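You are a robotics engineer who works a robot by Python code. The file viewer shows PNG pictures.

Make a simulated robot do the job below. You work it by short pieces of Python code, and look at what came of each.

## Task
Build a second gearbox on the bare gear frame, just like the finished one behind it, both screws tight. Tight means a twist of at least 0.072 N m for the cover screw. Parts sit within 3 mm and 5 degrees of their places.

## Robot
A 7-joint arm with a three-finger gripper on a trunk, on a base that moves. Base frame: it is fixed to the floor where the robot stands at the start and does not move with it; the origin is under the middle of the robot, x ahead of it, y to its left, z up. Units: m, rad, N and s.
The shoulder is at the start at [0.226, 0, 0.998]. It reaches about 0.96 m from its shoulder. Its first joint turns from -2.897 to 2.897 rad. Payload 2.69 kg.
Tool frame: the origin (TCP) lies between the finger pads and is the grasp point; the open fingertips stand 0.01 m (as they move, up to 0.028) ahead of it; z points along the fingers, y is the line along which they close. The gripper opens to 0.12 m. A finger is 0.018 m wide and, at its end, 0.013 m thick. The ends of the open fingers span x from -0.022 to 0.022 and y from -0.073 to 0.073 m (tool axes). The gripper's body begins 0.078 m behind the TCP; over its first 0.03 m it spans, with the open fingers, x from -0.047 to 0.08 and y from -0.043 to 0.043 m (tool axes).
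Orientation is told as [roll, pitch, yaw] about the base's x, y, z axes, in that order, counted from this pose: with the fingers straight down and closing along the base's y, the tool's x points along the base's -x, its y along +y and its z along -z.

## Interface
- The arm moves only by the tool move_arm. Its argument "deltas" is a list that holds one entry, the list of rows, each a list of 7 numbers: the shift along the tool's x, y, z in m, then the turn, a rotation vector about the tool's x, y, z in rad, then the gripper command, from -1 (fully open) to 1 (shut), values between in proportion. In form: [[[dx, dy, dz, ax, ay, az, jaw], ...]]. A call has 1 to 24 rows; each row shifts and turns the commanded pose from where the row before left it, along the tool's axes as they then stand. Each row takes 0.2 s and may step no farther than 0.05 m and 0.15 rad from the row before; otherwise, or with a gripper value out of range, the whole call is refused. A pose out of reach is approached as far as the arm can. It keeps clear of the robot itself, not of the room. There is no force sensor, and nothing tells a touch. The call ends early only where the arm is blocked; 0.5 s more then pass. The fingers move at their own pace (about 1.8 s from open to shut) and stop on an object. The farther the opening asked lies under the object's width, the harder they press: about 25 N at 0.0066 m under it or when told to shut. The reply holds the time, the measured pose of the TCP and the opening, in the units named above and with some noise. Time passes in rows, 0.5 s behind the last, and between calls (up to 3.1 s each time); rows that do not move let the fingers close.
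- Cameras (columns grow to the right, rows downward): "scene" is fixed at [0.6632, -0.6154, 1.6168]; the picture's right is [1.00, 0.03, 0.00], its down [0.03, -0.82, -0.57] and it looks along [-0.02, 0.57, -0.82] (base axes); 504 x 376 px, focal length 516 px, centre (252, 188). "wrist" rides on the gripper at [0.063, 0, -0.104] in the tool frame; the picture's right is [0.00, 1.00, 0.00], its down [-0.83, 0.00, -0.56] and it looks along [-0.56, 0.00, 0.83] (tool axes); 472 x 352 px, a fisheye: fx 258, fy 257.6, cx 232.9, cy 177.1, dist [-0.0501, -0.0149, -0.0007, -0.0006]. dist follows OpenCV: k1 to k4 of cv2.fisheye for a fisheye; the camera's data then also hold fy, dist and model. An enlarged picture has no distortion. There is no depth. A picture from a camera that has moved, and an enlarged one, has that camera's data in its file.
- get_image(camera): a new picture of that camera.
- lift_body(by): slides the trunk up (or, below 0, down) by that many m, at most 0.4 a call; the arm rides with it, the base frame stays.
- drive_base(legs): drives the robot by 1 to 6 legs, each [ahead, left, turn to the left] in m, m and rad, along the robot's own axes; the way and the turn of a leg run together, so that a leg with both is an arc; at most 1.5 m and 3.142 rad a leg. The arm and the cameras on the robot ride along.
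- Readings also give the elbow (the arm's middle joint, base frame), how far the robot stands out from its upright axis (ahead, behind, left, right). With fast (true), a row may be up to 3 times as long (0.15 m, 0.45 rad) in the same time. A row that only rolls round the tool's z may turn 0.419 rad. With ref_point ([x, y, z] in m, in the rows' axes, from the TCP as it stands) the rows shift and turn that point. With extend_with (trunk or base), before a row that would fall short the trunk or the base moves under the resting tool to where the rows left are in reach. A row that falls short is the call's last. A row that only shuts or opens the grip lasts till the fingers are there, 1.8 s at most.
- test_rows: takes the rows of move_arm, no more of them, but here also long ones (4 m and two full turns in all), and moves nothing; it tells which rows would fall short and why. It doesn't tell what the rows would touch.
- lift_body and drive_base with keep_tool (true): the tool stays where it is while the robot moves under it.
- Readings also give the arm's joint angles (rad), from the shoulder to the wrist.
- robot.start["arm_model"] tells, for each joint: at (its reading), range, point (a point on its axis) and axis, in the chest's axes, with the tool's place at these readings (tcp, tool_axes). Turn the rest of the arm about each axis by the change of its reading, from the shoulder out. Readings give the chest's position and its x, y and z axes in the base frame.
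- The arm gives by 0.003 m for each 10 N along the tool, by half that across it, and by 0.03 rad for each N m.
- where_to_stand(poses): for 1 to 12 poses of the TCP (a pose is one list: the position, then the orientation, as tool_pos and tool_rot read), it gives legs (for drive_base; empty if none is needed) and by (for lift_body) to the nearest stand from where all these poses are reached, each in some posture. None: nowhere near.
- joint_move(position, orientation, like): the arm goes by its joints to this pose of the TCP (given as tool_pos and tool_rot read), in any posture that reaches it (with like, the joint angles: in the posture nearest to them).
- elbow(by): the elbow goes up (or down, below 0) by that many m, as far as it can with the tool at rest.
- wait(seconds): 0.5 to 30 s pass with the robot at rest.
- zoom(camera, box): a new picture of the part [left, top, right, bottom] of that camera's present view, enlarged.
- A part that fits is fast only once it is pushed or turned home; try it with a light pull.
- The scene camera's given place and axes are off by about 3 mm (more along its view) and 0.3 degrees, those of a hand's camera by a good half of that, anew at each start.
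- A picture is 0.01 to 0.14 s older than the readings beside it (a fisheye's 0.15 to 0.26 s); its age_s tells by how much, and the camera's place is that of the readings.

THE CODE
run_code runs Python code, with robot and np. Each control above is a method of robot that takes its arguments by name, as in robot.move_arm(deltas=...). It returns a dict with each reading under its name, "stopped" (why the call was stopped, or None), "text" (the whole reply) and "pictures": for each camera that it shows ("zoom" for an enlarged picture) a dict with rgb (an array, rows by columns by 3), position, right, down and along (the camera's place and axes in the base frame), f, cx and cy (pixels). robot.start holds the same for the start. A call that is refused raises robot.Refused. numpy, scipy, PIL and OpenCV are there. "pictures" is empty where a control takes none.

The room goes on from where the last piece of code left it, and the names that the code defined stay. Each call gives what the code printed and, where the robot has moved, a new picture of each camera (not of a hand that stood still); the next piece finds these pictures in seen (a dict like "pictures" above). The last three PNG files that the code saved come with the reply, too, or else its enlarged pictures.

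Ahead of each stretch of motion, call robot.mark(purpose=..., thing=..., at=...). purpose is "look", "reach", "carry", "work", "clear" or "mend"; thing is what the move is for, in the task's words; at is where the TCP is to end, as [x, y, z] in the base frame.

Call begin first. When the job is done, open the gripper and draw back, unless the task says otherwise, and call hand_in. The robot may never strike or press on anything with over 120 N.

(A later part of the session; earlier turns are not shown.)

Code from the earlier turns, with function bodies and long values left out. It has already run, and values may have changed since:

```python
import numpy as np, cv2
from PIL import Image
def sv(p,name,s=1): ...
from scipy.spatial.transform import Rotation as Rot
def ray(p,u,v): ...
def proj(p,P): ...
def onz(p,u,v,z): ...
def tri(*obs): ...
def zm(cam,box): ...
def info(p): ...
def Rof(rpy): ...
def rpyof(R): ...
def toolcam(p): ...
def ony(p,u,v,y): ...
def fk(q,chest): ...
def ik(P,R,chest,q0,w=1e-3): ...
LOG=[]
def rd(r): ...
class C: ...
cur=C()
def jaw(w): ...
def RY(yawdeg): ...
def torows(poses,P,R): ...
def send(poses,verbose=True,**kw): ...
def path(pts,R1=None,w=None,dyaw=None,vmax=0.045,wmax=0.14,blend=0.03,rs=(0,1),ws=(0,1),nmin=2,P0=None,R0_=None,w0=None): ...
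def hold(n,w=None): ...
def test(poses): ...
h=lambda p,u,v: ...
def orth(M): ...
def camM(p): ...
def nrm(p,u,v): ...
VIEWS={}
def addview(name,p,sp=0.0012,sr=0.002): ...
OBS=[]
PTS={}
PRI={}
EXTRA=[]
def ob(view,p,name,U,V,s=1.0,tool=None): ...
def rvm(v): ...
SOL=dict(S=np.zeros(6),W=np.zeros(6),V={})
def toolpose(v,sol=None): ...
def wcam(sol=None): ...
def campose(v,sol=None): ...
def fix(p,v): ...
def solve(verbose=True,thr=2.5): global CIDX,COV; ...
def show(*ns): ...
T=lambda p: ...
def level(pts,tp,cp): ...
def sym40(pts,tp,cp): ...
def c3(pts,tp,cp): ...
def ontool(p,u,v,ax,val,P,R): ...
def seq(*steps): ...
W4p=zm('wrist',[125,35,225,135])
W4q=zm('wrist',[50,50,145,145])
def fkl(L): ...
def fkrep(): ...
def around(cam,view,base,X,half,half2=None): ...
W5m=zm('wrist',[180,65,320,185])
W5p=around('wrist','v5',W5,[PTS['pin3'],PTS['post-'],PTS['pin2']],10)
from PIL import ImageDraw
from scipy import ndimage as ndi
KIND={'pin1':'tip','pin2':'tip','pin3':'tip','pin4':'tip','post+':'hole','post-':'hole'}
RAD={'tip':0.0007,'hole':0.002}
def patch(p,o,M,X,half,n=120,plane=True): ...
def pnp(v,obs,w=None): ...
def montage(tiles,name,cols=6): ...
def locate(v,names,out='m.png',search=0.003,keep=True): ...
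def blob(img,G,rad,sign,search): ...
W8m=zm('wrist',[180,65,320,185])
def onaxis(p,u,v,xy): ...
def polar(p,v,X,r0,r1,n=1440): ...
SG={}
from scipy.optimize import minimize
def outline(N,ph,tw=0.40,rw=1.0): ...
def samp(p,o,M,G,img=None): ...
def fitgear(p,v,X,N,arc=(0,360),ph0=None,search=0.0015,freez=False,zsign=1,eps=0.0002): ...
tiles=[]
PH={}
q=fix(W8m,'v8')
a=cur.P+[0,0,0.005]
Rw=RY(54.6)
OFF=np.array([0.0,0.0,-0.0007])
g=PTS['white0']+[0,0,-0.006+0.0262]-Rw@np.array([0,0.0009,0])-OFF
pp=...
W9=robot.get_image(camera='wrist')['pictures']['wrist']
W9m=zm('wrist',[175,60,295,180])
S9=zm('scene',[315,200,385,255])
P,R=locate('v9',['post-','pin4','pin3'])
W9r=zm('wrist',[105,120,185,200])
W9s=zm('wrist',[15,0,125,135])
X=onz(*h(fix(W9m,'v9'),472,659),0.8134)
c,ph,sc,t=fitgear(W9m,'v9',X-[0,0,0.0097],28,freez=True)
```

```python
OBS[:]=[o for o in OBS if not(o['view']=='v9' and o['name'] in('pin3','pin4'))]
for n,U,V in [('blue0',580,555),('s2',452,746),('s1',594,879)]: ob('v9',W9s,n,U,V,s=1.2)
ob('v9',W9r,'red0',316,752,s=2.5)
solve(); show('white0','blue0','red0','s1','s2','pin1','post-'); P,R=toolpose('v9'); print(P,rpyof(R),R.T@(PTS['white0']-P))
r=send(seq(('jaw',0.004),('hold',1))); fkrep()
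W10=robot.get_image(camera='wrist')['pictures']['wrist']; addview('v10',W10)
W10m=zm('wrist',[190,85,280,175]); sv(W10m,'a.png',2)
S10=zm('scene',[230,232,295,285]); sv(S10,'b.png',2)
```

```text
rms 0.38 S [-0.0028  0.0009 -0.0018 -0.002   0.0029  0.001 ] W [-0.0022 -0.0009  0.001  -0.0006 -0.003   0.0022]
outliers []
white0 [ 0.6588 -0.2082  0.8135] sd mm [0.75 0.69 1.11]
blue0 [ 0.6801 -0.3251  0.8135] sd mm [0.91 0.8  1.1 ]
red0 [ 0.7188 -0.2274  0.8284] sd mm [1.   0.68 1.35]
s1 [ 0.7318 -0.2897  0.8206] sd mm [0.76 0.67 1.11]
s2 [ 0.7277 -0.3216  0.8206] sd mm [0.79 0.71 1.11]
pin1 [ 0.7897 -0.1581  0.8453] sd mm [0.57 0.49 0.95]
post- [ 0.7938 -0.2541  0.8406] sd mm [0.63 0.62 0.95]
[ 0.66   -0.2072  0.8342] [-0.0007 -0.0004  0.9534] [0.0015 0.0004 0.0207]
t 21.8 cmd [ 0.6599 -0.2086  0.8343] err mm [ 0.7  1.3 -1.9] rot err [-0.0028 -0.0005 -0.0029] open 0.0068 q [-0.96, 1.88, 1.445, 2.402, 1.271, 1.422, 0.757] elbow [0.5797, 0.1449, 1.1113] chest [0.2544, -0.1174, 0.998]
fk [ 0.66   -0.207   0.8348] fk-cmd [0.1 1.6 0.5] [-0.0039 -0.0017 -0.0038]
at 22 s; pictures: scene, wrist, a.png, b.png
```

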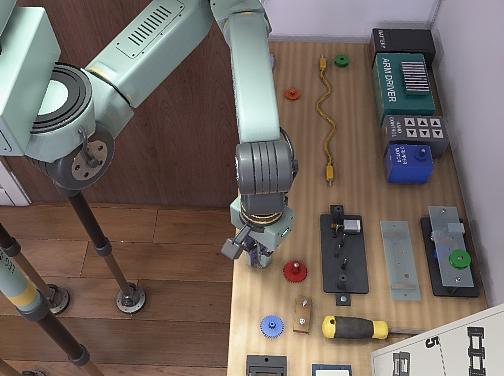

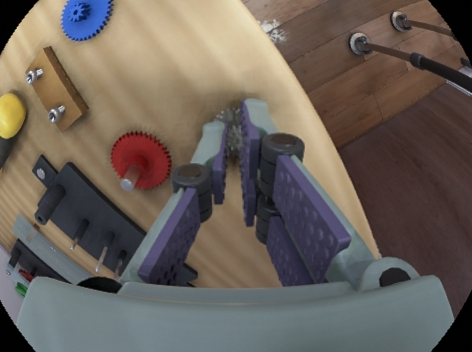

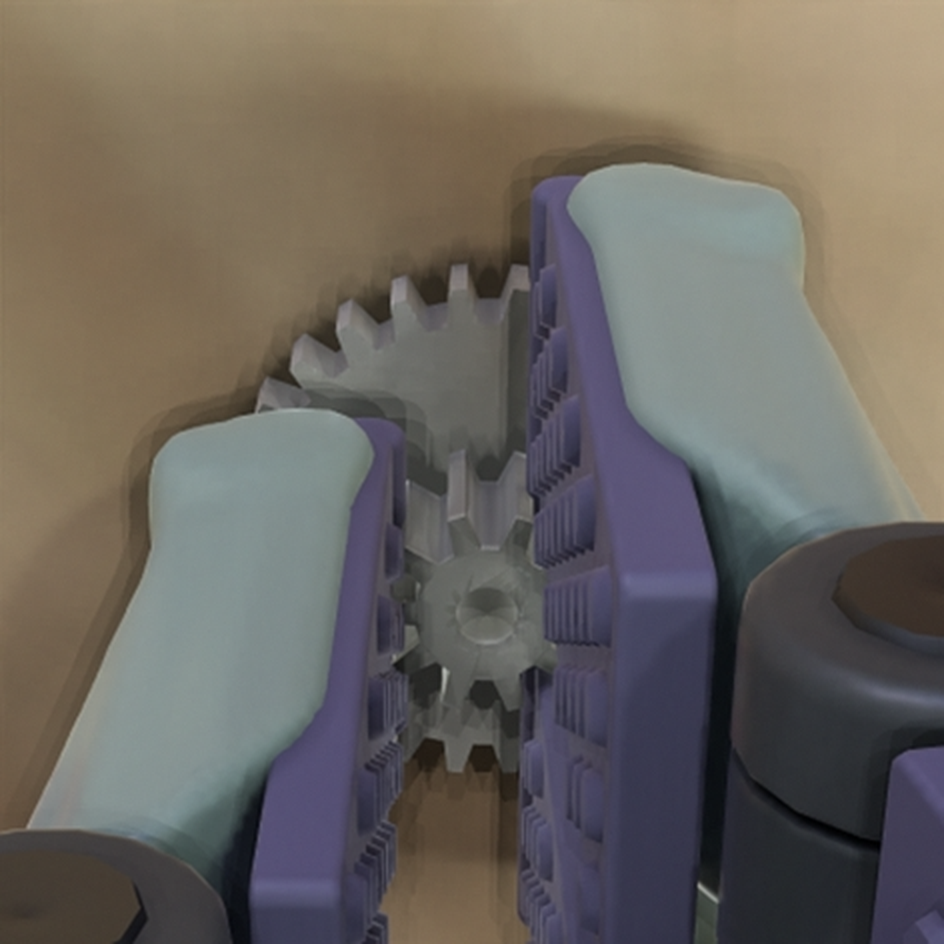

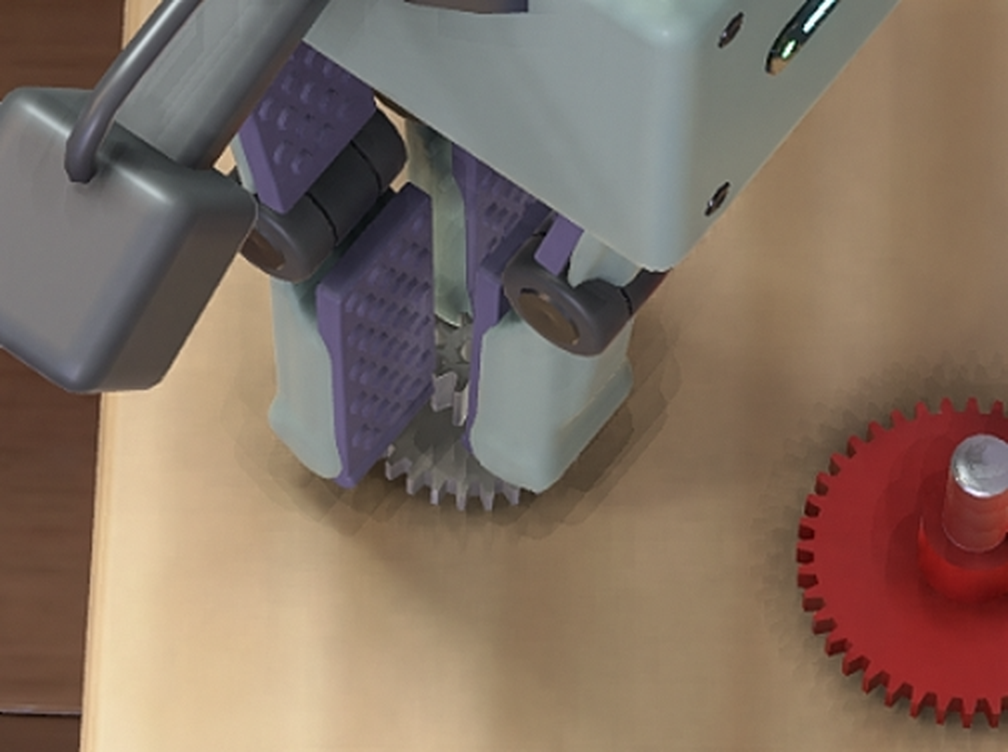

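```python
X=onz(*h(fix(W10m,'T'),487,614),0.0207); print('pinion top in tool',X)
def fitgearT(p,Xtop,N,dz=0.0097,arc=(-50,12),search=0.0008):
    # tool frame: arcs are about tool z, from tool x toward tool y
    c,ph,sc,t=fitgear(p,'T',np.array(Xtop)+[0,0,dz],N,arc=arc,search=search); return c,ph,sc,t
c,ph,sc,t=fitgearT(W10m,X,28); print(c,ph,sc); t.save('c.png')
# tooth at tool angle ph -> base angle = yaw+180-ph
for yw in np.arange(62,80,2.): print(yw,round((yw+180-ph)%(360/28),1),end='; ')
GT=X+[0,0,0.0137]
yw=71.0; Rw=RY(yw); OFF=np.array([0,0.0007,-0.0005])
hov=PTS['pin1']+[0,0,0.005]-Rw@GT-OFF
robot.mark(purpose='carry',thing='white gear',at=list(hov+OFF-[0,0,0.039]))
pp=seq(dict(pts=[cur.P+[0,0,0.06],hov+[-0.012,-0.004,0.012],hov],R1=Rw,rs=(0.2,0.85),blend=0.035,vmax=0.03),('hold',2))
r=send(pp); fkrep()
P,R=locate('v11',['post+','post-','pin2','pin3','pin4'])
W11m=zm('wrist',[190,85,280,175]); sv(W11m,'a.png',2)
```

```text
pinion top in tool [0.0005 0.0011 0.0207]
[0.0012 0.0001 0.0304] 10.799781814507874 0.4663101356400845
62.0 12.6; 64.0 1.8; 66.0 3.8; 68.0 5.8; 70.0 7.8; 72.0 9.8; 74.0 11.8; 76.0 0.9; 78.0 2.9; t 24.2 cmd [ 0.7909 -0.1587  0.8852] err mm [-0.8  2.7 -0.5] rot err [0.0035 0.0009 0.0008] open 0.0063 q [-0.939, 1.854, 1.428, 1.979, 1.257, 1.59, 0.843] elbow [0.5867, 0.1412, 1.105] chest [0.2555, -0.1175, 0.9996]
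fk [ 0.7914 -0.1548  0.8858] fk-cmd [0.5 3.9 0.6] [0.0052 0.0005 0.0012]
post- out of view
v11 {'pin2': 0.6, 'pin3': 0.9, 'pin4': 0.7}
v11 [ 0.7902 -0.1551  0.885 ] [ 0.0008 -0.0049  1.2443] minus cmd mm [-0.69  3.62 -0.18]
at 24 s; pictures: scene, wrist, c.png, m.png, a.png
```

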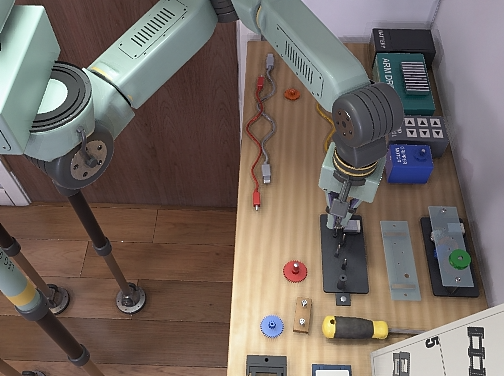

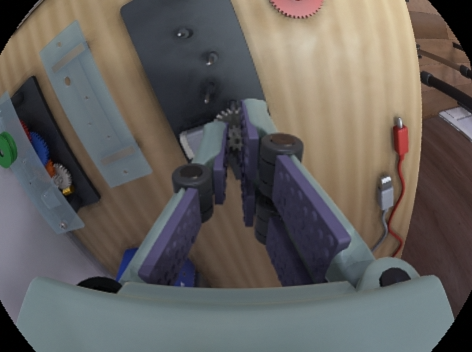

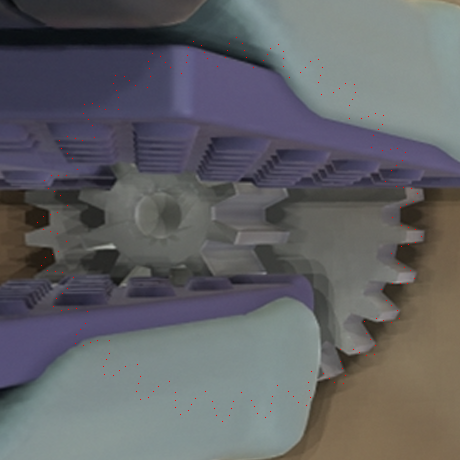

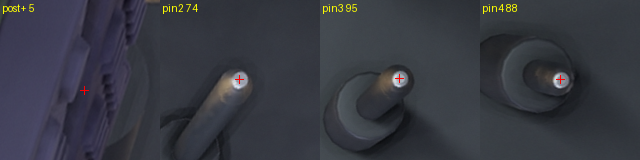

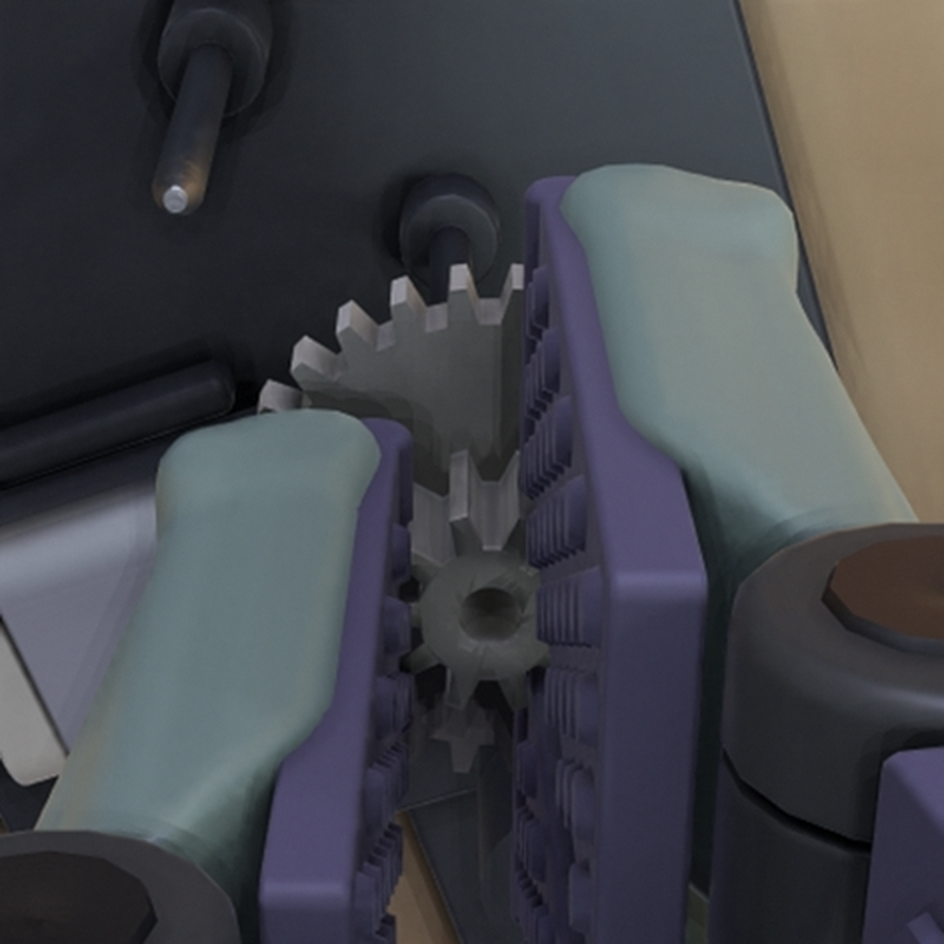

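```python
def jac(q):
    p0,R0_,_=fk(q,np.zeros(3)); J=np.zeros((6,7))
    for i in range(7):
        dq=q.copy(); dq[i]+=1e-5; p,R,_=fk(dq,np.zeros(3)); J[:3,i]=(p-p0)/1e-5; J[3:,i]=Rot.from_matrix(R@R0_.T).as_rotvec()/1e-5
    return J
np.set_printoptions(linewidth=200)
prev=None
for L in LOG:
    if 'cmdP' in L:
        p,R=fkl(L); q=np.array(L['joint angles']); e=np.r_[p-L['cmdP']-[0,0.0015,0],Rot.from_matrix(R@L['cmdR'].T).as_rotvec()]
        print(L['t'],'err mrad',(np.linalg.pinv(jac(q))@e*1e3).round(1),'dq',None if prev is None else ((q-prev)*1e3).round(0),L['chest position']); prev=q
print(jac(q).round(2))
W11c=zm('wrist',[30,10,160,200]); sv(W11c,'a.png',2)
W11r=zm('wrist',[105,0,245,110]); sv(W11r,'b.png',2)
S11=zm('scene',[312,195,372,245]); sv(S11,'c.png',2)
```

```text
5.6 err mrad [  6.6   0.4   1.4 -12.7  -0.1   1.8   8.1] dq None [0.2547, -0.1174, 0.9957]
7.7 err mrad [  5.8  -1.3   2.6 -11.3  -0.4   0.8   7.4] dq [-26. -61.  75.  91.  71. -62. -54.] [0.2547, -0.1173, 0.9957]
9.5 err mrad [ 1.5 -0.4 -0.5 -5.1 -3.5  2.1  5. ] dq [ 3.  0.  0. -3.  0.  0.  0.] [0.2547, -0.1173, 0.9957]
12.0 err mrad [-1.   0.2  1.9  5.8  1.9 -1.2 -6.4] dq [ 660.  126.    2.  -86. -104.  -30. -388.] [0.2547, -0.1173, 0.9957]
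13.3 err mrad [ 3.2  0.   1.9 -0.9  0.3  0.3 -2.8] dq [  2. -28.  38.   7.  36. -28.   2.] [0.2547, -0.1173, 0.9957]
14.2 err mrad [ 2.1  0.7  0.  -1.9 -0.6  0.7 -1.4] dq [-5. -2.  0.  7.  2. -2. -2.] [0.2547, -0.1174, 0.9957]
15.5 err mrad [ 0.8  2.8 -2.6 -2.8 -3.   3.3  1.4] dq [  0. -10.  14.   5.  14. -10.  -1.] [0.2546, -0.1174, 0.9958]
16.2 err mrad [ 0.2  6.4 -9.3 -1.5 -6.1  4.1 -0.6] dq [ 0.  0.  0.  2.  2. -4. -2.] [0.2542, -0.1174, 0.996]
17.1 err mrad [-3.4  0.3 -0.3  5.6  3.2 -2.8 -5.1] dq [-4.  1. -1.  5.  0.  0. -4.] [0.2546, -0.1173, 0.9956]
20.6 err mrad [-3.5 -1.  -2.6  1.4  0.2  0.   5.2] dq [  -47.   142.   -32.   500.  -115.  -178. -1386.] [0.2544, -0.1175, 0.998]
21.8 err mrad [-3.7 -1.9 -3.   1.4  0.5 -1.2  5.2] dq [ 0.  0.  0.  0.  0. -2.  0.] [0.2544, -0.1174, 0.998]
24.2 err mrad [-2.1  2.3  0.5 -2.4  0.2  4.1  3.4] dq [  21.  -26.  -17. -423.  -14.  168.   86.] [0.2555, -0.1175, 0.9996]
[[-0.04  0.07 -0.08 -0.31  0.21 -0.11  0.  ]
 [-0.44  0.09  0.19 -0.13  0.11  0.21  0.  ]
 [-0.    0.23 -0.36 -0.11  0.    0.    0.  ]
 [ 0.    0.81  0.57  0.28  0.49  0.87 -0.  ]
 [-0.   -0.59  0.77  0.14 -0.87  0.49  0.01]
 [-1.    0.    0.28 -0.95  0.01  0.   -1.  ]]
at 24 s; pictures: a.png, b.png, c.png
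```

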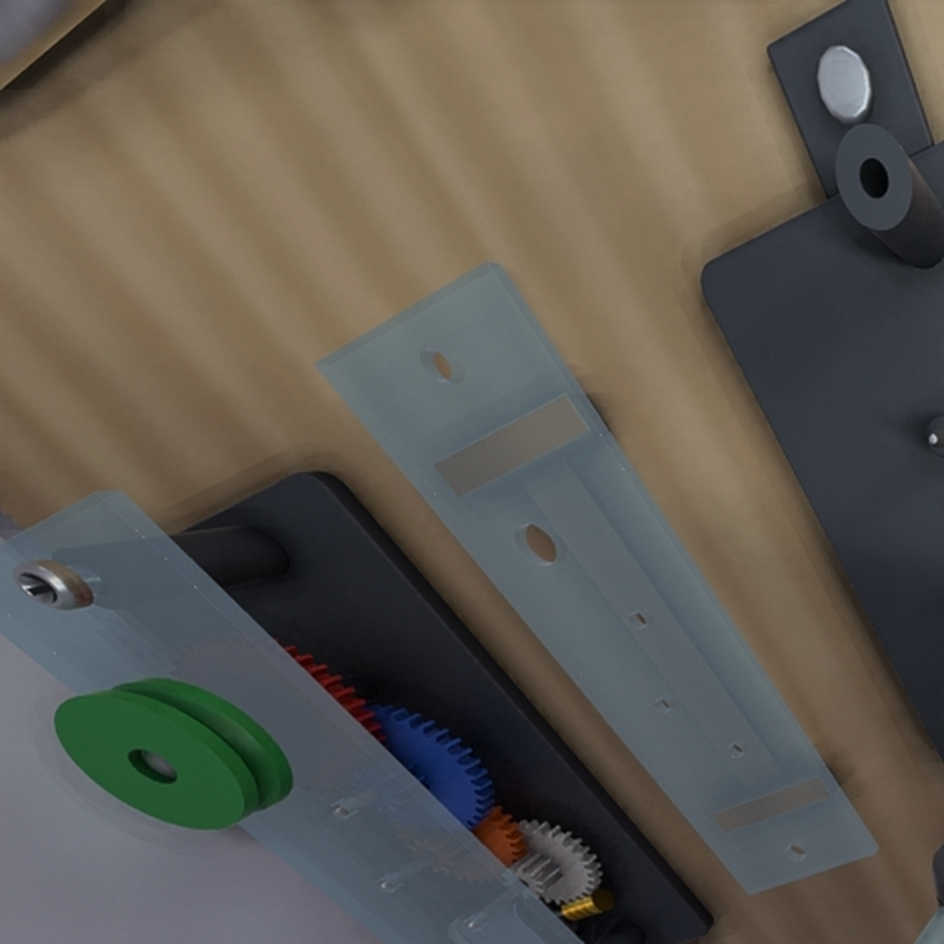

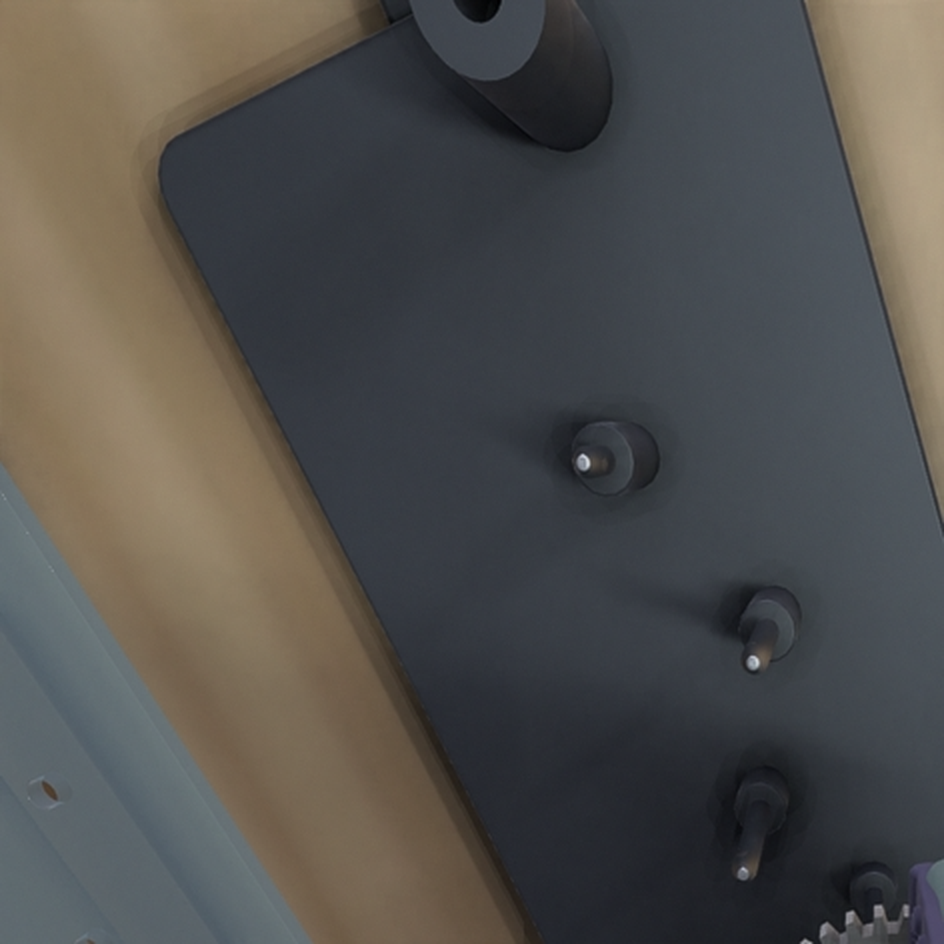

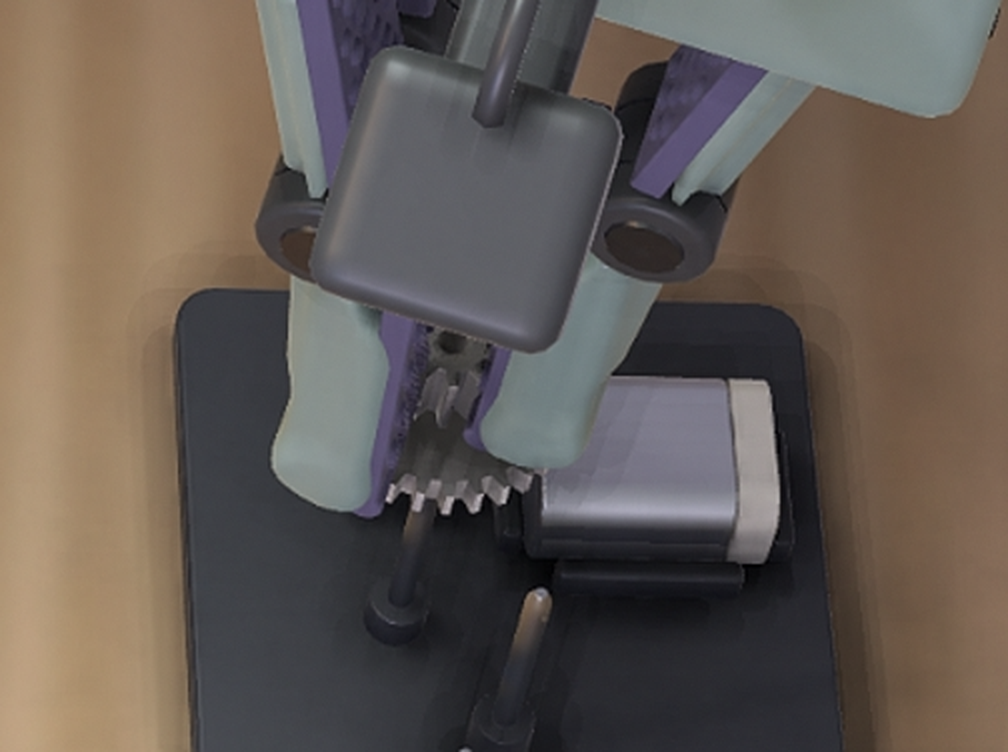

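```python
ob('v11',W11c,'post-',874,178,s=0.8); ob('v11',W11c,'rivet-',845,85,s=1.5)
ob('T',W11m,'gw',489,613,s=1.5); ob('S',S11,'gw',450,346,s=2.5,tool='v11'); PRI['gw']=([0.0005,0.0011,0.0205],[0.002,0.002,0.0007])
solve(); show('gw','pin1','pin2','pin3','pin4','post-','post+')
P,R=toolpose('v11'); GT=PTS['gw']+[0,0,0.0137]; gb=P+R@GT; print(P,rpyof(R),'gear bottom',gb,'off mm',(gb-PTS['pin1'])*1e3)
print('collar check',onaxis(*h(fix(W11m,'v11'),449,243),PTS['pin1'][:2]))
```

```text
rms 0.37 S [-0.0028  0.0008 -0.0015 -0.0022  0.0028  0.0011] W [-0.0022 -0.0009  0.0011 -0.0007 -0.0033  0.0023]
outliers []
gw [0.0006 0.0012 0.0206] sd mm [0.48 0.2  0.69]
pin1 [ 0.7899 -0.1582  0.8452] sd mm [0.53 0.47 0.92]
pin2 [ 0.8005 -0.1764  0.8452] sd mm [0.54 0.48 0.9 ]
pin3 [ 0.7907 -0.1973  0.8453] sd mm [0.54 0.49 0.9 ]
pin4 [ 0.8013 -0.2199  0.8378] sd mm [0.56 0.54 0.93]
post- [ 0.794  -0.2542  0.8405] sd mm [0.59 0.59 0.93]
post+ [ 0.7939 -0.1221  0.8405] sd mm [0.54 0.49 0.94]
[ 0.7904 -0.1553  0.8852] [ 0.0006 -0.0045  1.2443] gear bottom [ 0.7891 -0.1553  0.8509] off mm [-0.84    2.9097  5.6781]
collar check (np.float64(0.8108165485627248), np.float64(0.00034519847018323963))
at 24 s; pictures: none, as the robot has not moved
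```

```python
for i,z in zip('1234',[0.8113,0.8163,0.8213,0.8263]):
    PTS['col'+i]=np.r_[PTS['pin'+i][:2],z]
def ringfit(p,v,X,r,half=None,search=0.0012,arc=(0,360)):
    """centre of a level circle of radius r by its edge contrast"""
    o,M=campose(v); X=np.array(X,float); img=cv2.GaussianBlur(p['rgb'].astype(np.float32),(0,0),0.7)
    a=np.radians(np.linspace(arc[0],arc[1],90)); E=np.c_[np.cos(a),np.sin(a),0*a]
    def score(x):
        c=X+[x[0],x[1],0]; return -np.mean(np.tanh(np.linalg.norm(samp(p,o,M,c+E*(r-0.00012),img)-samp(p,o,M,c+E*(r+0.00012),img),axis=1)/20))
    g=np.arange(-search,search+1e-9,0.00015); b=min((score([i,j]),i,j) for i in g for j in g)
    s=minimize(lambda y:score(y*1e-4),np.array(b[1:])*1e4,method='Nelder-Mead',options=dict(initial_simplex=np.vstack([np.array(b[1:])*1e4,np.array(b[1:])*1e4+np.eye(2)])))
    c=X+[*s.x*1e-4,0]; half=half or r*2; im,G=patch(p,o,M,c,half,160); t=Image.fromarray(im); D=ImageDraw.Draw(t)
    for e in E[::3]: D.point([79.5+e[0]*r/half*80,79.5-e[1]*r/half*80],'red')
    return c,-s.fun,t
tiles=[]
for v,p,ids in [('v4',W4p,'123'),('v4',W4q,'4'),('v5',W5m,'1'),('v5',W5p,'34'),('v11',W11m,'12'),('v11',W11r,'234')]:
    for i in ids:
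        c,sc,t=ringfit(p,v,PTS['col'+i],0.0035); tiles.append(t); print(v,i,((c-PTS['col'+i])*1e3).round(2),round(sc,2))
montage(tiles,'m.png')
```

```text
v4 1 [ 0.15 -0.15  0.  ] 0.52
v4 2 [ 0.13 -0.03  0.  ] 0.52
v4 3 [ 0.03 -0.02  0.  ] 0.65
v4 4 [ 0.01 -0.01  0.  ] 0.59
v5 1 [ 0.   -0.05  0.  ] 0.53
v5 3 [-0.07  0.08  0.  ] 0.56
v5 4 [-0.05  0.11  0.  ] 0.56
v11 1 [ 0.39 -0.29  0.  ] 0.59
v11 2 [0.17 0.01 0.  ] 0.44
v11 2 [ 0.26 -0.25  0.  ] 0.24
v11 3 [ 0.26 -0.2   0.  ] 0.56
v11 4 [ 0.01 -0.14  0.  ] 0.54
at 24 s; pictures: m.png
```

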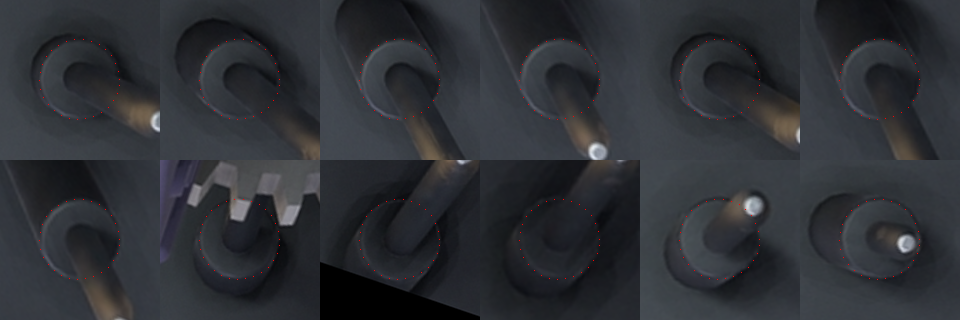

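```python
def addobs3(v,name,X,s=0.0006):
    o,M=campose(v); dd=M.T@(X-o); OBS.append(dict(view=v,name=name,d=dd/np.linalg.norm(dd),s=s,tool=None))
for v,p,ids in [('v4',W4p,'123'),('v4',W4q,'4'),('v5',W5m,'1'),('v5',W5p,'34'),('v11',W11m,'1'),('v11',W11r,'34')]:
    for i in ids:
        c,sc,t=ringfit(p,v,PTS['col'+i],0.0035); addobs3(v,'col'+i,c)
def vert(pts,tp,cp):
    return np.r_[np.concatenate([pts['col'+i][:2]-pts['pin'+i][:2] for i in '1234'])/0.00005,[(pts['col'+b][2]-pts['col'+a][2]-0.005)/0.0003 for a,b in('12','23','34')]]
EXTRA[:]=[sym40,level,c3,vert]
solve(); show('gw','pin1','pin2','pin3','pin4','post-','post+','col1','col2','col3','col4')
for v in VIEWS: print(v,(SOL['V'][v]*1e3).round(1),rpyof(toolpose(v)[1]))
P,R=toolpose('v11'); GT=PTS['gw']+[0,0,0.0137]; gb=P+R@GT; print(P,rpyof(R),'gear bottom',gb,'off mm',(gb-PTS['pin1'])*1e3)
```

```text
rms 0.44 S [-0.0029  0.0008 -0.0014 -0.0021  0.003   0.0005] W [-0.0022 -0.0013  0.001  -0.0034 -0.0027  0.0024]
outliers []
gw [0.0006 0.0012 0.0206] sd mm [0.47 0.2  0.69]
pin1 [ 0.7899 -0.1582  0.8451] sd mm [0.53 0.46 0.91]
pin2 [ 0.8004 -0.1764  0.8452] sd mm [0.54 0.48 0.9 ]
pin3 [ 0.7907 -0.1973  0.8452] sd mm [0.54 0.49 0.9 ]
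pin4 [ 0.8012 -0.2199  0.8376] sd mm [0.56 0.53 0.93]
post- [ 0.7939 -0.2542  0.8403] sd mm [0.58 0.58 0.92]
post+ [ 0.7939 -0.1221  0.8403] sd mm [0.53 0.49 0.94]
col1 [ 0.7899 -0.1582  0.8111] sd mm [0.53 0.47 1.  ]
col2 [ 0.8004 -0.1764  0.8161] sd mm [0.54 0.48 0.98]
col3 [ 0.7907 -0.1973  0.821 ] sd mm [0.54 0.49 0.95]
col4 [ 0.8012 -0.22    0.8259] sd mm [0.56 0.54 0.96]
v0 [ 0.6 -1.   0.6 -1.1 -1.  -0.5] [ 0.0003 -0.001   0.0035]
v1 [-1.1  0.4  0.5  1.2  0.  -1.5] [ 0.0003 -0.0004  0.0074]
v2 [-0.1  0.7  1.   0.   0.   0.2] [-0.003   0.0036  0.1933]
v3 [-0.6 -0.   0.1  0.   0.1 -0.3] [-0.0027  0.0022  0.2029]
v4 [-0.   1.1 -0.7  0.6  1.3  0.1] [ 0.0013 -0.0003  0.0064]
v5 [ 1.1 -0.2  1.  -1.3 -0.1 -0.7] [0.0008 0.0005 0.0064]
v6 [ 0.8 -0.5  0.  -0.4 -0.1  1. ] [ 0.0001 -0.0005  0.0067]
v7 [-0.4  0.7 -0.2  0.5 -0.  -0.6] [-0.0014 -0.0003  0.0057]
v8 [-0.7 -0.2 -1.   0.3  0.1 -0.1] [-0.0013 -0.0045  0.0064]
v9 [ 0.6 -0.8 -0.3  0.1  0.  -0.3] [-0.0008 -0.0005  0.9534]
v10 [-0.  0.  0. -0.  0. -0.] [-0.0009 -0.0004  0.9538]
v11 [-0.8  0.7  0.2  1.8  2.2  0.4] [ 0.003  -0.0054  1.2453]
[ 0.7903 -0.1553  0.8853] [ 0.003  -0.0054  1.2453] gear bottom [ 0.789  -0.1553  0.8511] off mm [-0.9141  2.9659  5.9502]
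at 24 s; pictures: none, as the robot has not moved
```

```python
FIT={'col1':0.0035,'col2':0.0035,'col3':0.0035,'col4':0.0035}
def locate(v,names,out='m.png',search=0.004,keep=True,quiet=False):
    base=robot.get_image(camera='wrist')['pictures']['wrist']
    if v not in VIEWS: addview(v,base)
    globals()['B_'+v]=base; pics={}
    for n in names:
        uv=proj(fix(base,v),PTS[n])
        if not(4<uv[0]<468 and -6<uv[1]<348): print(n,'out of view'); continue
        pics[n]=around('wrist',v,base,PTS[n],30 if uv[1]>25 else 45)
    for it in range(2):
        tiles=[];obs=[]
        for n,p in pics.items():
            o,M=campose(v)
            if n in FIT:
                if it==0 and any(k in KIND for k in pics): continue
                X,sc,t=ringfit(p,v,PTS[n],FIT[n],search=0.0008 if it else 0.002); sc*=25; sg=0.0007
            else:
                img,G=patch(p,o,M,PTS[n],0.007,160)
                X,sc,(j,i)=blob(img,G,RAD[KIND[n]],-1 if 'hole' in KIND[n] else 1,search if it==0 else 0.0012); sg=0.0005
                t=Image.fromarray(img); D=ImageDraw.Draw(t); D.line([j-4,i,j+4,i],'red'); D.line([j,i-4,j,i+4],'red')
            ImageDraw.Draw(t).text((2,2),f'{n} {sc:.0f}',fill='yellow'); tiles.append(t)
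            dd=M.T@(X-o); obs.append(dict(view=v,name=n,d=dd/np.linalg.norm(dd),s=sg,tool=None,sc=sc))
        good=[b for b in obs if b['sc']>9]; e=pnp(v,good)
    if keep: OBS[:]=[o for o in OBS if not(o['view']==v and o['name'] in names)]+[b for b,x in zip(good,e) if x<4]
    if out: montage(tiles,out)
    P,R=toolpose(v)
    if not quiet: print(v,{b['name']:round(float(x),1) for b,x in zip(good,e)},P,rpyof(R),'minus cmd mm',((P-cur.P)*1e3).round(2))
    return P,R
NV=[12]
def newv():
    NV[0]+=1; return 'v%d'%(NV[0]-1)
def check(GT,target,feats,**k):
    v=newv(); P,R=locate(v,feats,**k); e=P+R@GT-target; print('  OFFSET mm',(e*1e3).round(2)); return e
def nudge(dv,**k): return send(seq(dict(pts=[cur.P+np.array(dv)],**k),('hold',2)))
F1=['pin2','pin3','pin4','col1','col3','col4']
nudge([0.0009,-0.003,-0.003]); fkrep()
e=check(GT,PTS['pin1'],F1)
```

```text
t 25.1 cmd [ 0.7918 -0.1617  0.8822] err mm [-0.9  1.5 -0.4] rot err [ 0.0047 -0.0016  0.0008] open 0.0063 q [-0.927, 1.85, 1.436, 1.979, 1.264, 1.583, 0.833] elbow [0.5889, 0.1419, 1.103] chest [0.2555, -0.1174, 0.9996]
fk [ 0.7923 -0.1594  0.882 ] fk-cmd [ 0.5  2.3 -0.2] [ 0.0038 -0.0005  0.0014]
v12 {'pin2': 0.5, 'pin3': 0.6, 'pin4': 0.7, 'col1': 2.8, 'col3': 1.1, 'col4': 0.3} [ 0.7915 -0.1598  0.8822] [-0.0002 -0.0065  1.2427] minus cmd mm [-0.29  1.94  0.05]
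  OFFSET mm [ 0.4  -1.51  2.85]
at 25 s; pictures: scene, wrist, m.png
```

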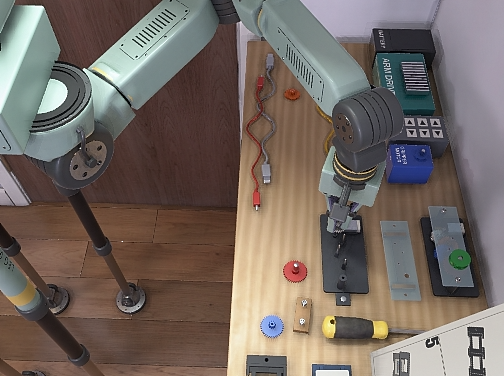

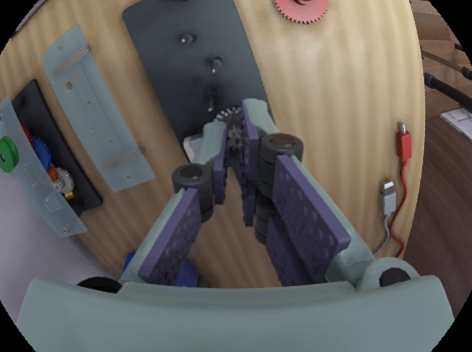

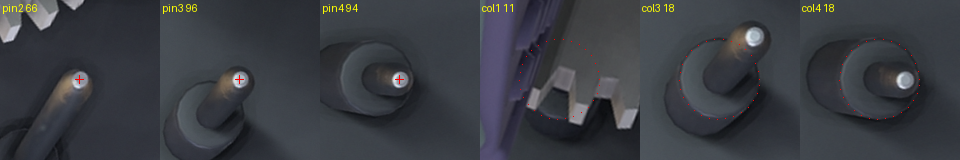

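```python
OBS[:]=[o for o in OBS if not(o['view']=='v12' and o['name']=='col1')]
F1=['pin2','pin3','pin4','col3','col4']
nudge([-0.0003,0.0013,-0.001]); fkrep()
e=check(GT,PTS['pin1'],F1)
```

```text
t 26.0 cmd [ 0.7915 -0.1604  0.8812] err mm [ 0.2  1.6 -0.2] rot err [ 0.0028 -0.001   0.0008] open 0.0063 q [-0.93, 1.848, 1.436, 1.981, 1.267, 1.581, 0.836] elbow [0.5873, 0.1405, 1.1021] chest [0.2555, -0.1175, 0.9996]
fk [ 0.7925 -0.1587  0.8813] fk-cmd [1.  1.7 0.2] [ 0.0024 -0.0026 -0.0004]
v13 {'pin2': 0.2, 'pin3': 0.2, 'pin4': 0.5, 'col3': 0.6, 'col4': 1.1} [ 0.791  -0.1587  0.8805] [ 0.0003 -0.0053  1.2438] minus cmd mm [-0.49  1.68 -0.72]
  OFFSET mm [-0.13 -0.5   1.08]
at 26 s; pictures: scene, wrist, m.png
```

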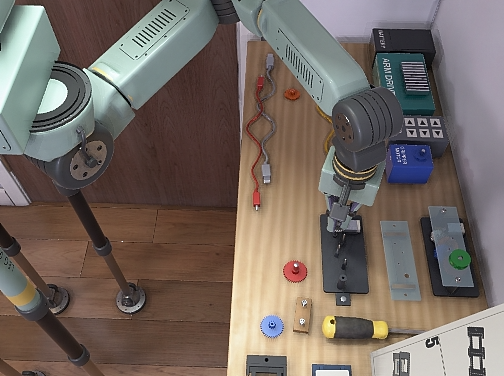

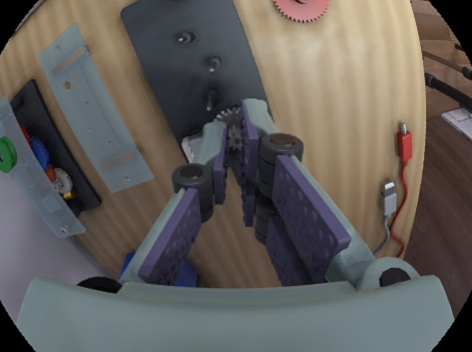

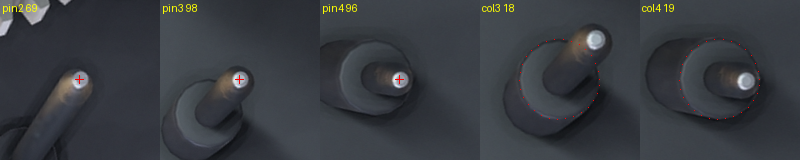

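```python
nudge([0.0001,0.0003,-0.006],vmax=0.003); fkrep()
e=check(GT,PTS['pin1'],F1)
Wx=zm('wrist',[190,85,280,175]); sv(Wx,'a.png',2)
```

```text
t 27.3 cmd [ 0.7916 -0.1601  0.8752] err mm [-0.   2.5 -0.5] rot err [ 0.0028 -0.001   0.0008] open 0.0063 q [-0.93, 1.841, 1.449, 1.986, 1.278, 1.574, 0.834] elbow [0.5898, 0.1404, 1.1013] chest [0.2555, -0.1174, 0.9996]
fk [ 0.7924 -0.1578  0.8745] fk-cmd [ 0.8  2.3 -0.7] [ 0.0047 -0.0007  0.0003]
v14 {'pin2': 0.2, 'pin3': 0.3, 'pin4': 0.5, 'col3': 0.9, 'col4': 0.7} [ 0.7913 -0.1584  0.8746] [ 0.0006 -0.0066  1.2443] minus cmd mm [-0.36  1.67 -0.57]
  OFFSET mm [ 0.12 -0.17 -4.76]
at 27 s; pictures: scene, wrist, m.png, a.png
```

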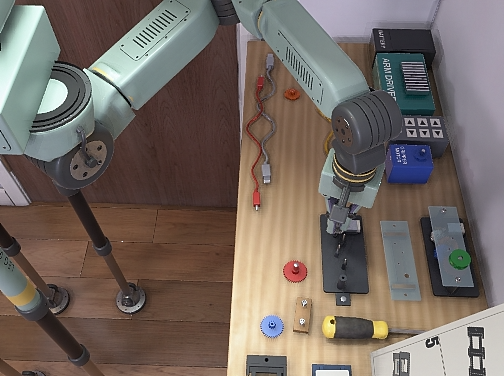

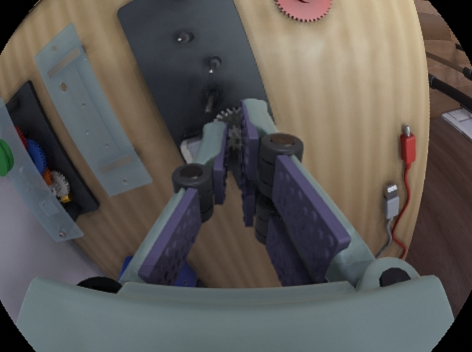

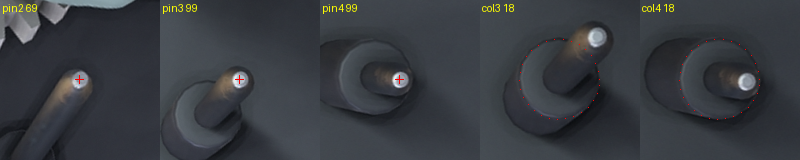

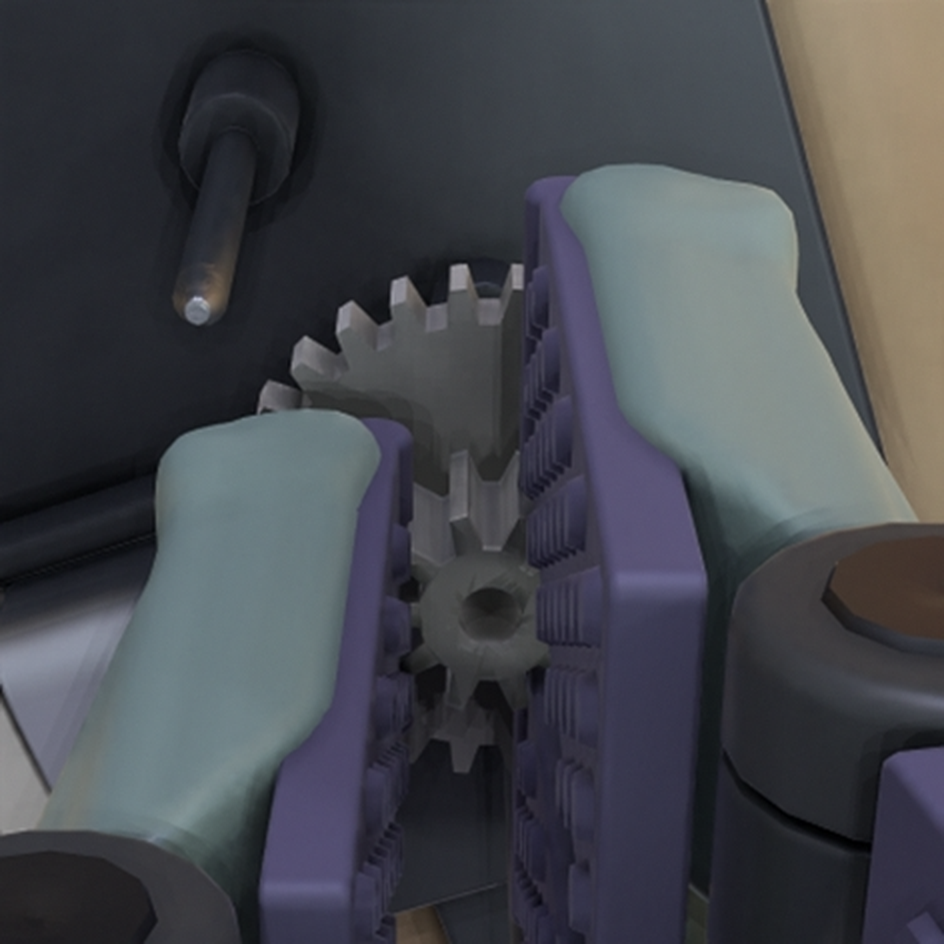

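```python
nudge([0,0,-0.0305],vmax=0.008); fkrep()
e=check(GT,PTS['col1'],F1)
Wx=zm('wrist',[170,70,300,200]); sv(Wx,'a.png',2)
Sx=zm('scene',[312,200,372,250]); sv(Sx,'c.png',2)
```

```text
t 29.0 cmd [ 0.7916 -0.1601  0.8447] err mm [ 0.6  2.5 -0.2] rot err [ 0.0031 -0.0032 -0.0002] open 0.0063 q [-0.929, 1.808, 1.503, 2.011, 1.333, 1.532, 0.82] elbow [0.5899, 0.1422, 1.0848] chest [0.2555, -0.1174, 0.9996]
fk [ 0.7923 -0.1577  0.845 ] fk-cmd [0.7 2.4 0.3] [ 0.004  -0.0038  0.0015]
v15 {'pin2': 0.3, 'pin3': 0.2, 'pin4': 0.3, 'col3': 0.8, 'col4': 0.6} [ 0.7909 -0.1582  0.8445] [-0.0005 -0.0085  1.2454] minus cmd mm [-0.75  1.86 -0.18]
  OFFSET mm [-0.25  0.08 -0.83]
at 29 s; pictures: scene, wrist, m.png, a.png, c.png
```

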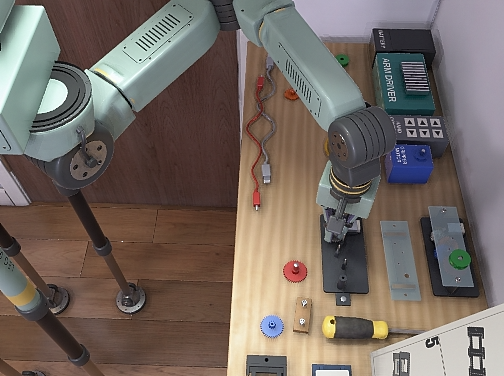

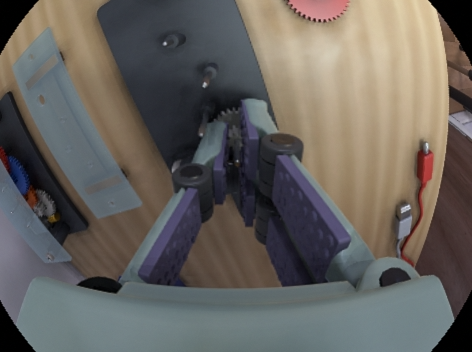

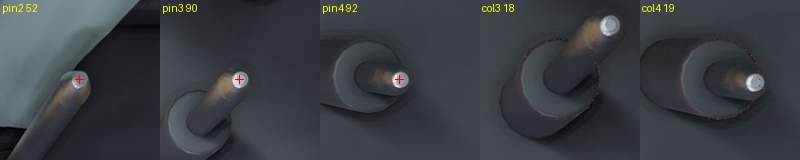

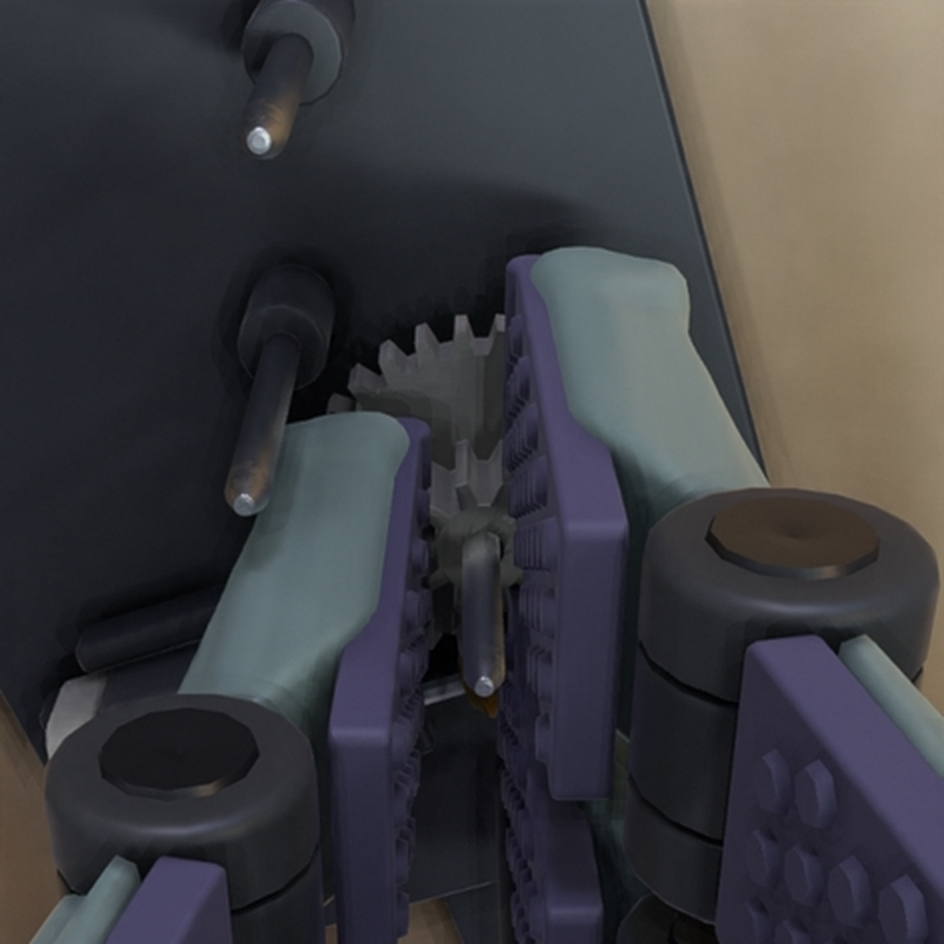

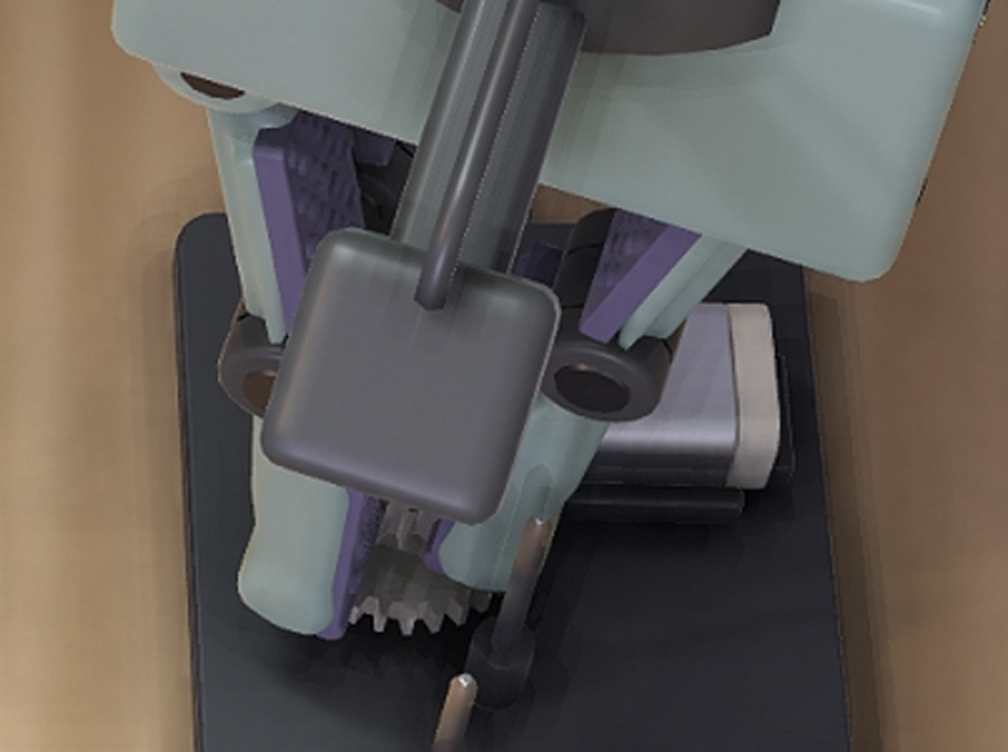

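```python
send(seq(dict(pts=[cur.P+[0,0,-0.0015]]),('hold',1))); fkrep()
e=check(GT,PTS['col1'],F1,out=None)
robot.mark(purpose='clear',thing='white gear',at=[0.791,-0.158,0.89])
a=cur.P+[0,0,0.001]
send([(a,cur.R,0.012),(a,cur.R,0.012)],verbose=False)
Rw=RY(152); OFF=np.array([0.001,0.0015,-0.0005])
g=PTS['orange0']+[0,0,-0.0056+0.026]-Rw@np.array([0,0.001,0])-OFF
robot.mark(purpose='reach',thing='orange gear',at=list(g+OFF))
pp=seq(dict(pts=[a+[0,0,0.065],g+[0,0,0.065],g+[0,0,0.012]],R1=Rw,w=0.026,rs=(0.14,0.85),ws=(0.14,0.5),blend=0.03,vmax=0.04),dict(pts=[g],nmin=3),('hold',2))
r=send(pp); fkrep()
v=newv(); Wb=robot.get_image(camera='wrist')['pictures']['wrist']; addview(v,Wb); vo=v
Wo=zm('wrist',[175,60,295,180]); sv(Wo,'a.png',2)
Sx=zm('scene',[312,200,372,250]); sv(Sx,'c.png',2); S_w=Sx
```

```text
t 29.7 cmd [ 0.7916 -0.1601  0.8432] err mm [0.5 2.4 1.3] rot err [ 0.0066 -0.0054  0.0008] open 0.0063 q [-0.929, 1.808, 1.504, 2.012, 1.335, 1.532, 0.819] elbow [0.5921, 0.1449, 1.0851] chest [0.2553, -0.1173, 0.9997]
fk [ 0.7922 -0.1573  0.8448] fk-cmd [0.5 2.8 1.6] [ 0.0056 -0.005   0.0018]
v16 {'pin2': 0.3, 'pin3': 0.2, 'pin4': 0.5, 'col3': 0.8, 'col4': 0.6} [ 0.7908 -0.1583  0.8446] [-0.0015 -0.0097  1.246 ] minus cmd mm [-0.83  1.81  1.4 ]
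  OFFSET mm [-0.28  0.06 -0.76]
t 34.8 cmd [0.7177 0.1937 0.8342] err mm [ 0.6  1.8 -0.5] rot err [ 0.0031 -0.0005 -0.0059] open 0.0263 q [-1.655, 1.805, 1.56, 1.869, 1.346, 1.515, 0.288] elbow [0.3591, 0.2356, 1.0826] chest [0.2555, -0.1175, 0.9996]
fk [0.7186 0.1961 0.8351] fk-cmd [0.9 2.4 0.9] [ 0.0028  0.0019 -0.0037]
at 35 s; pictures: scene, wrist, a.png, c.png
```

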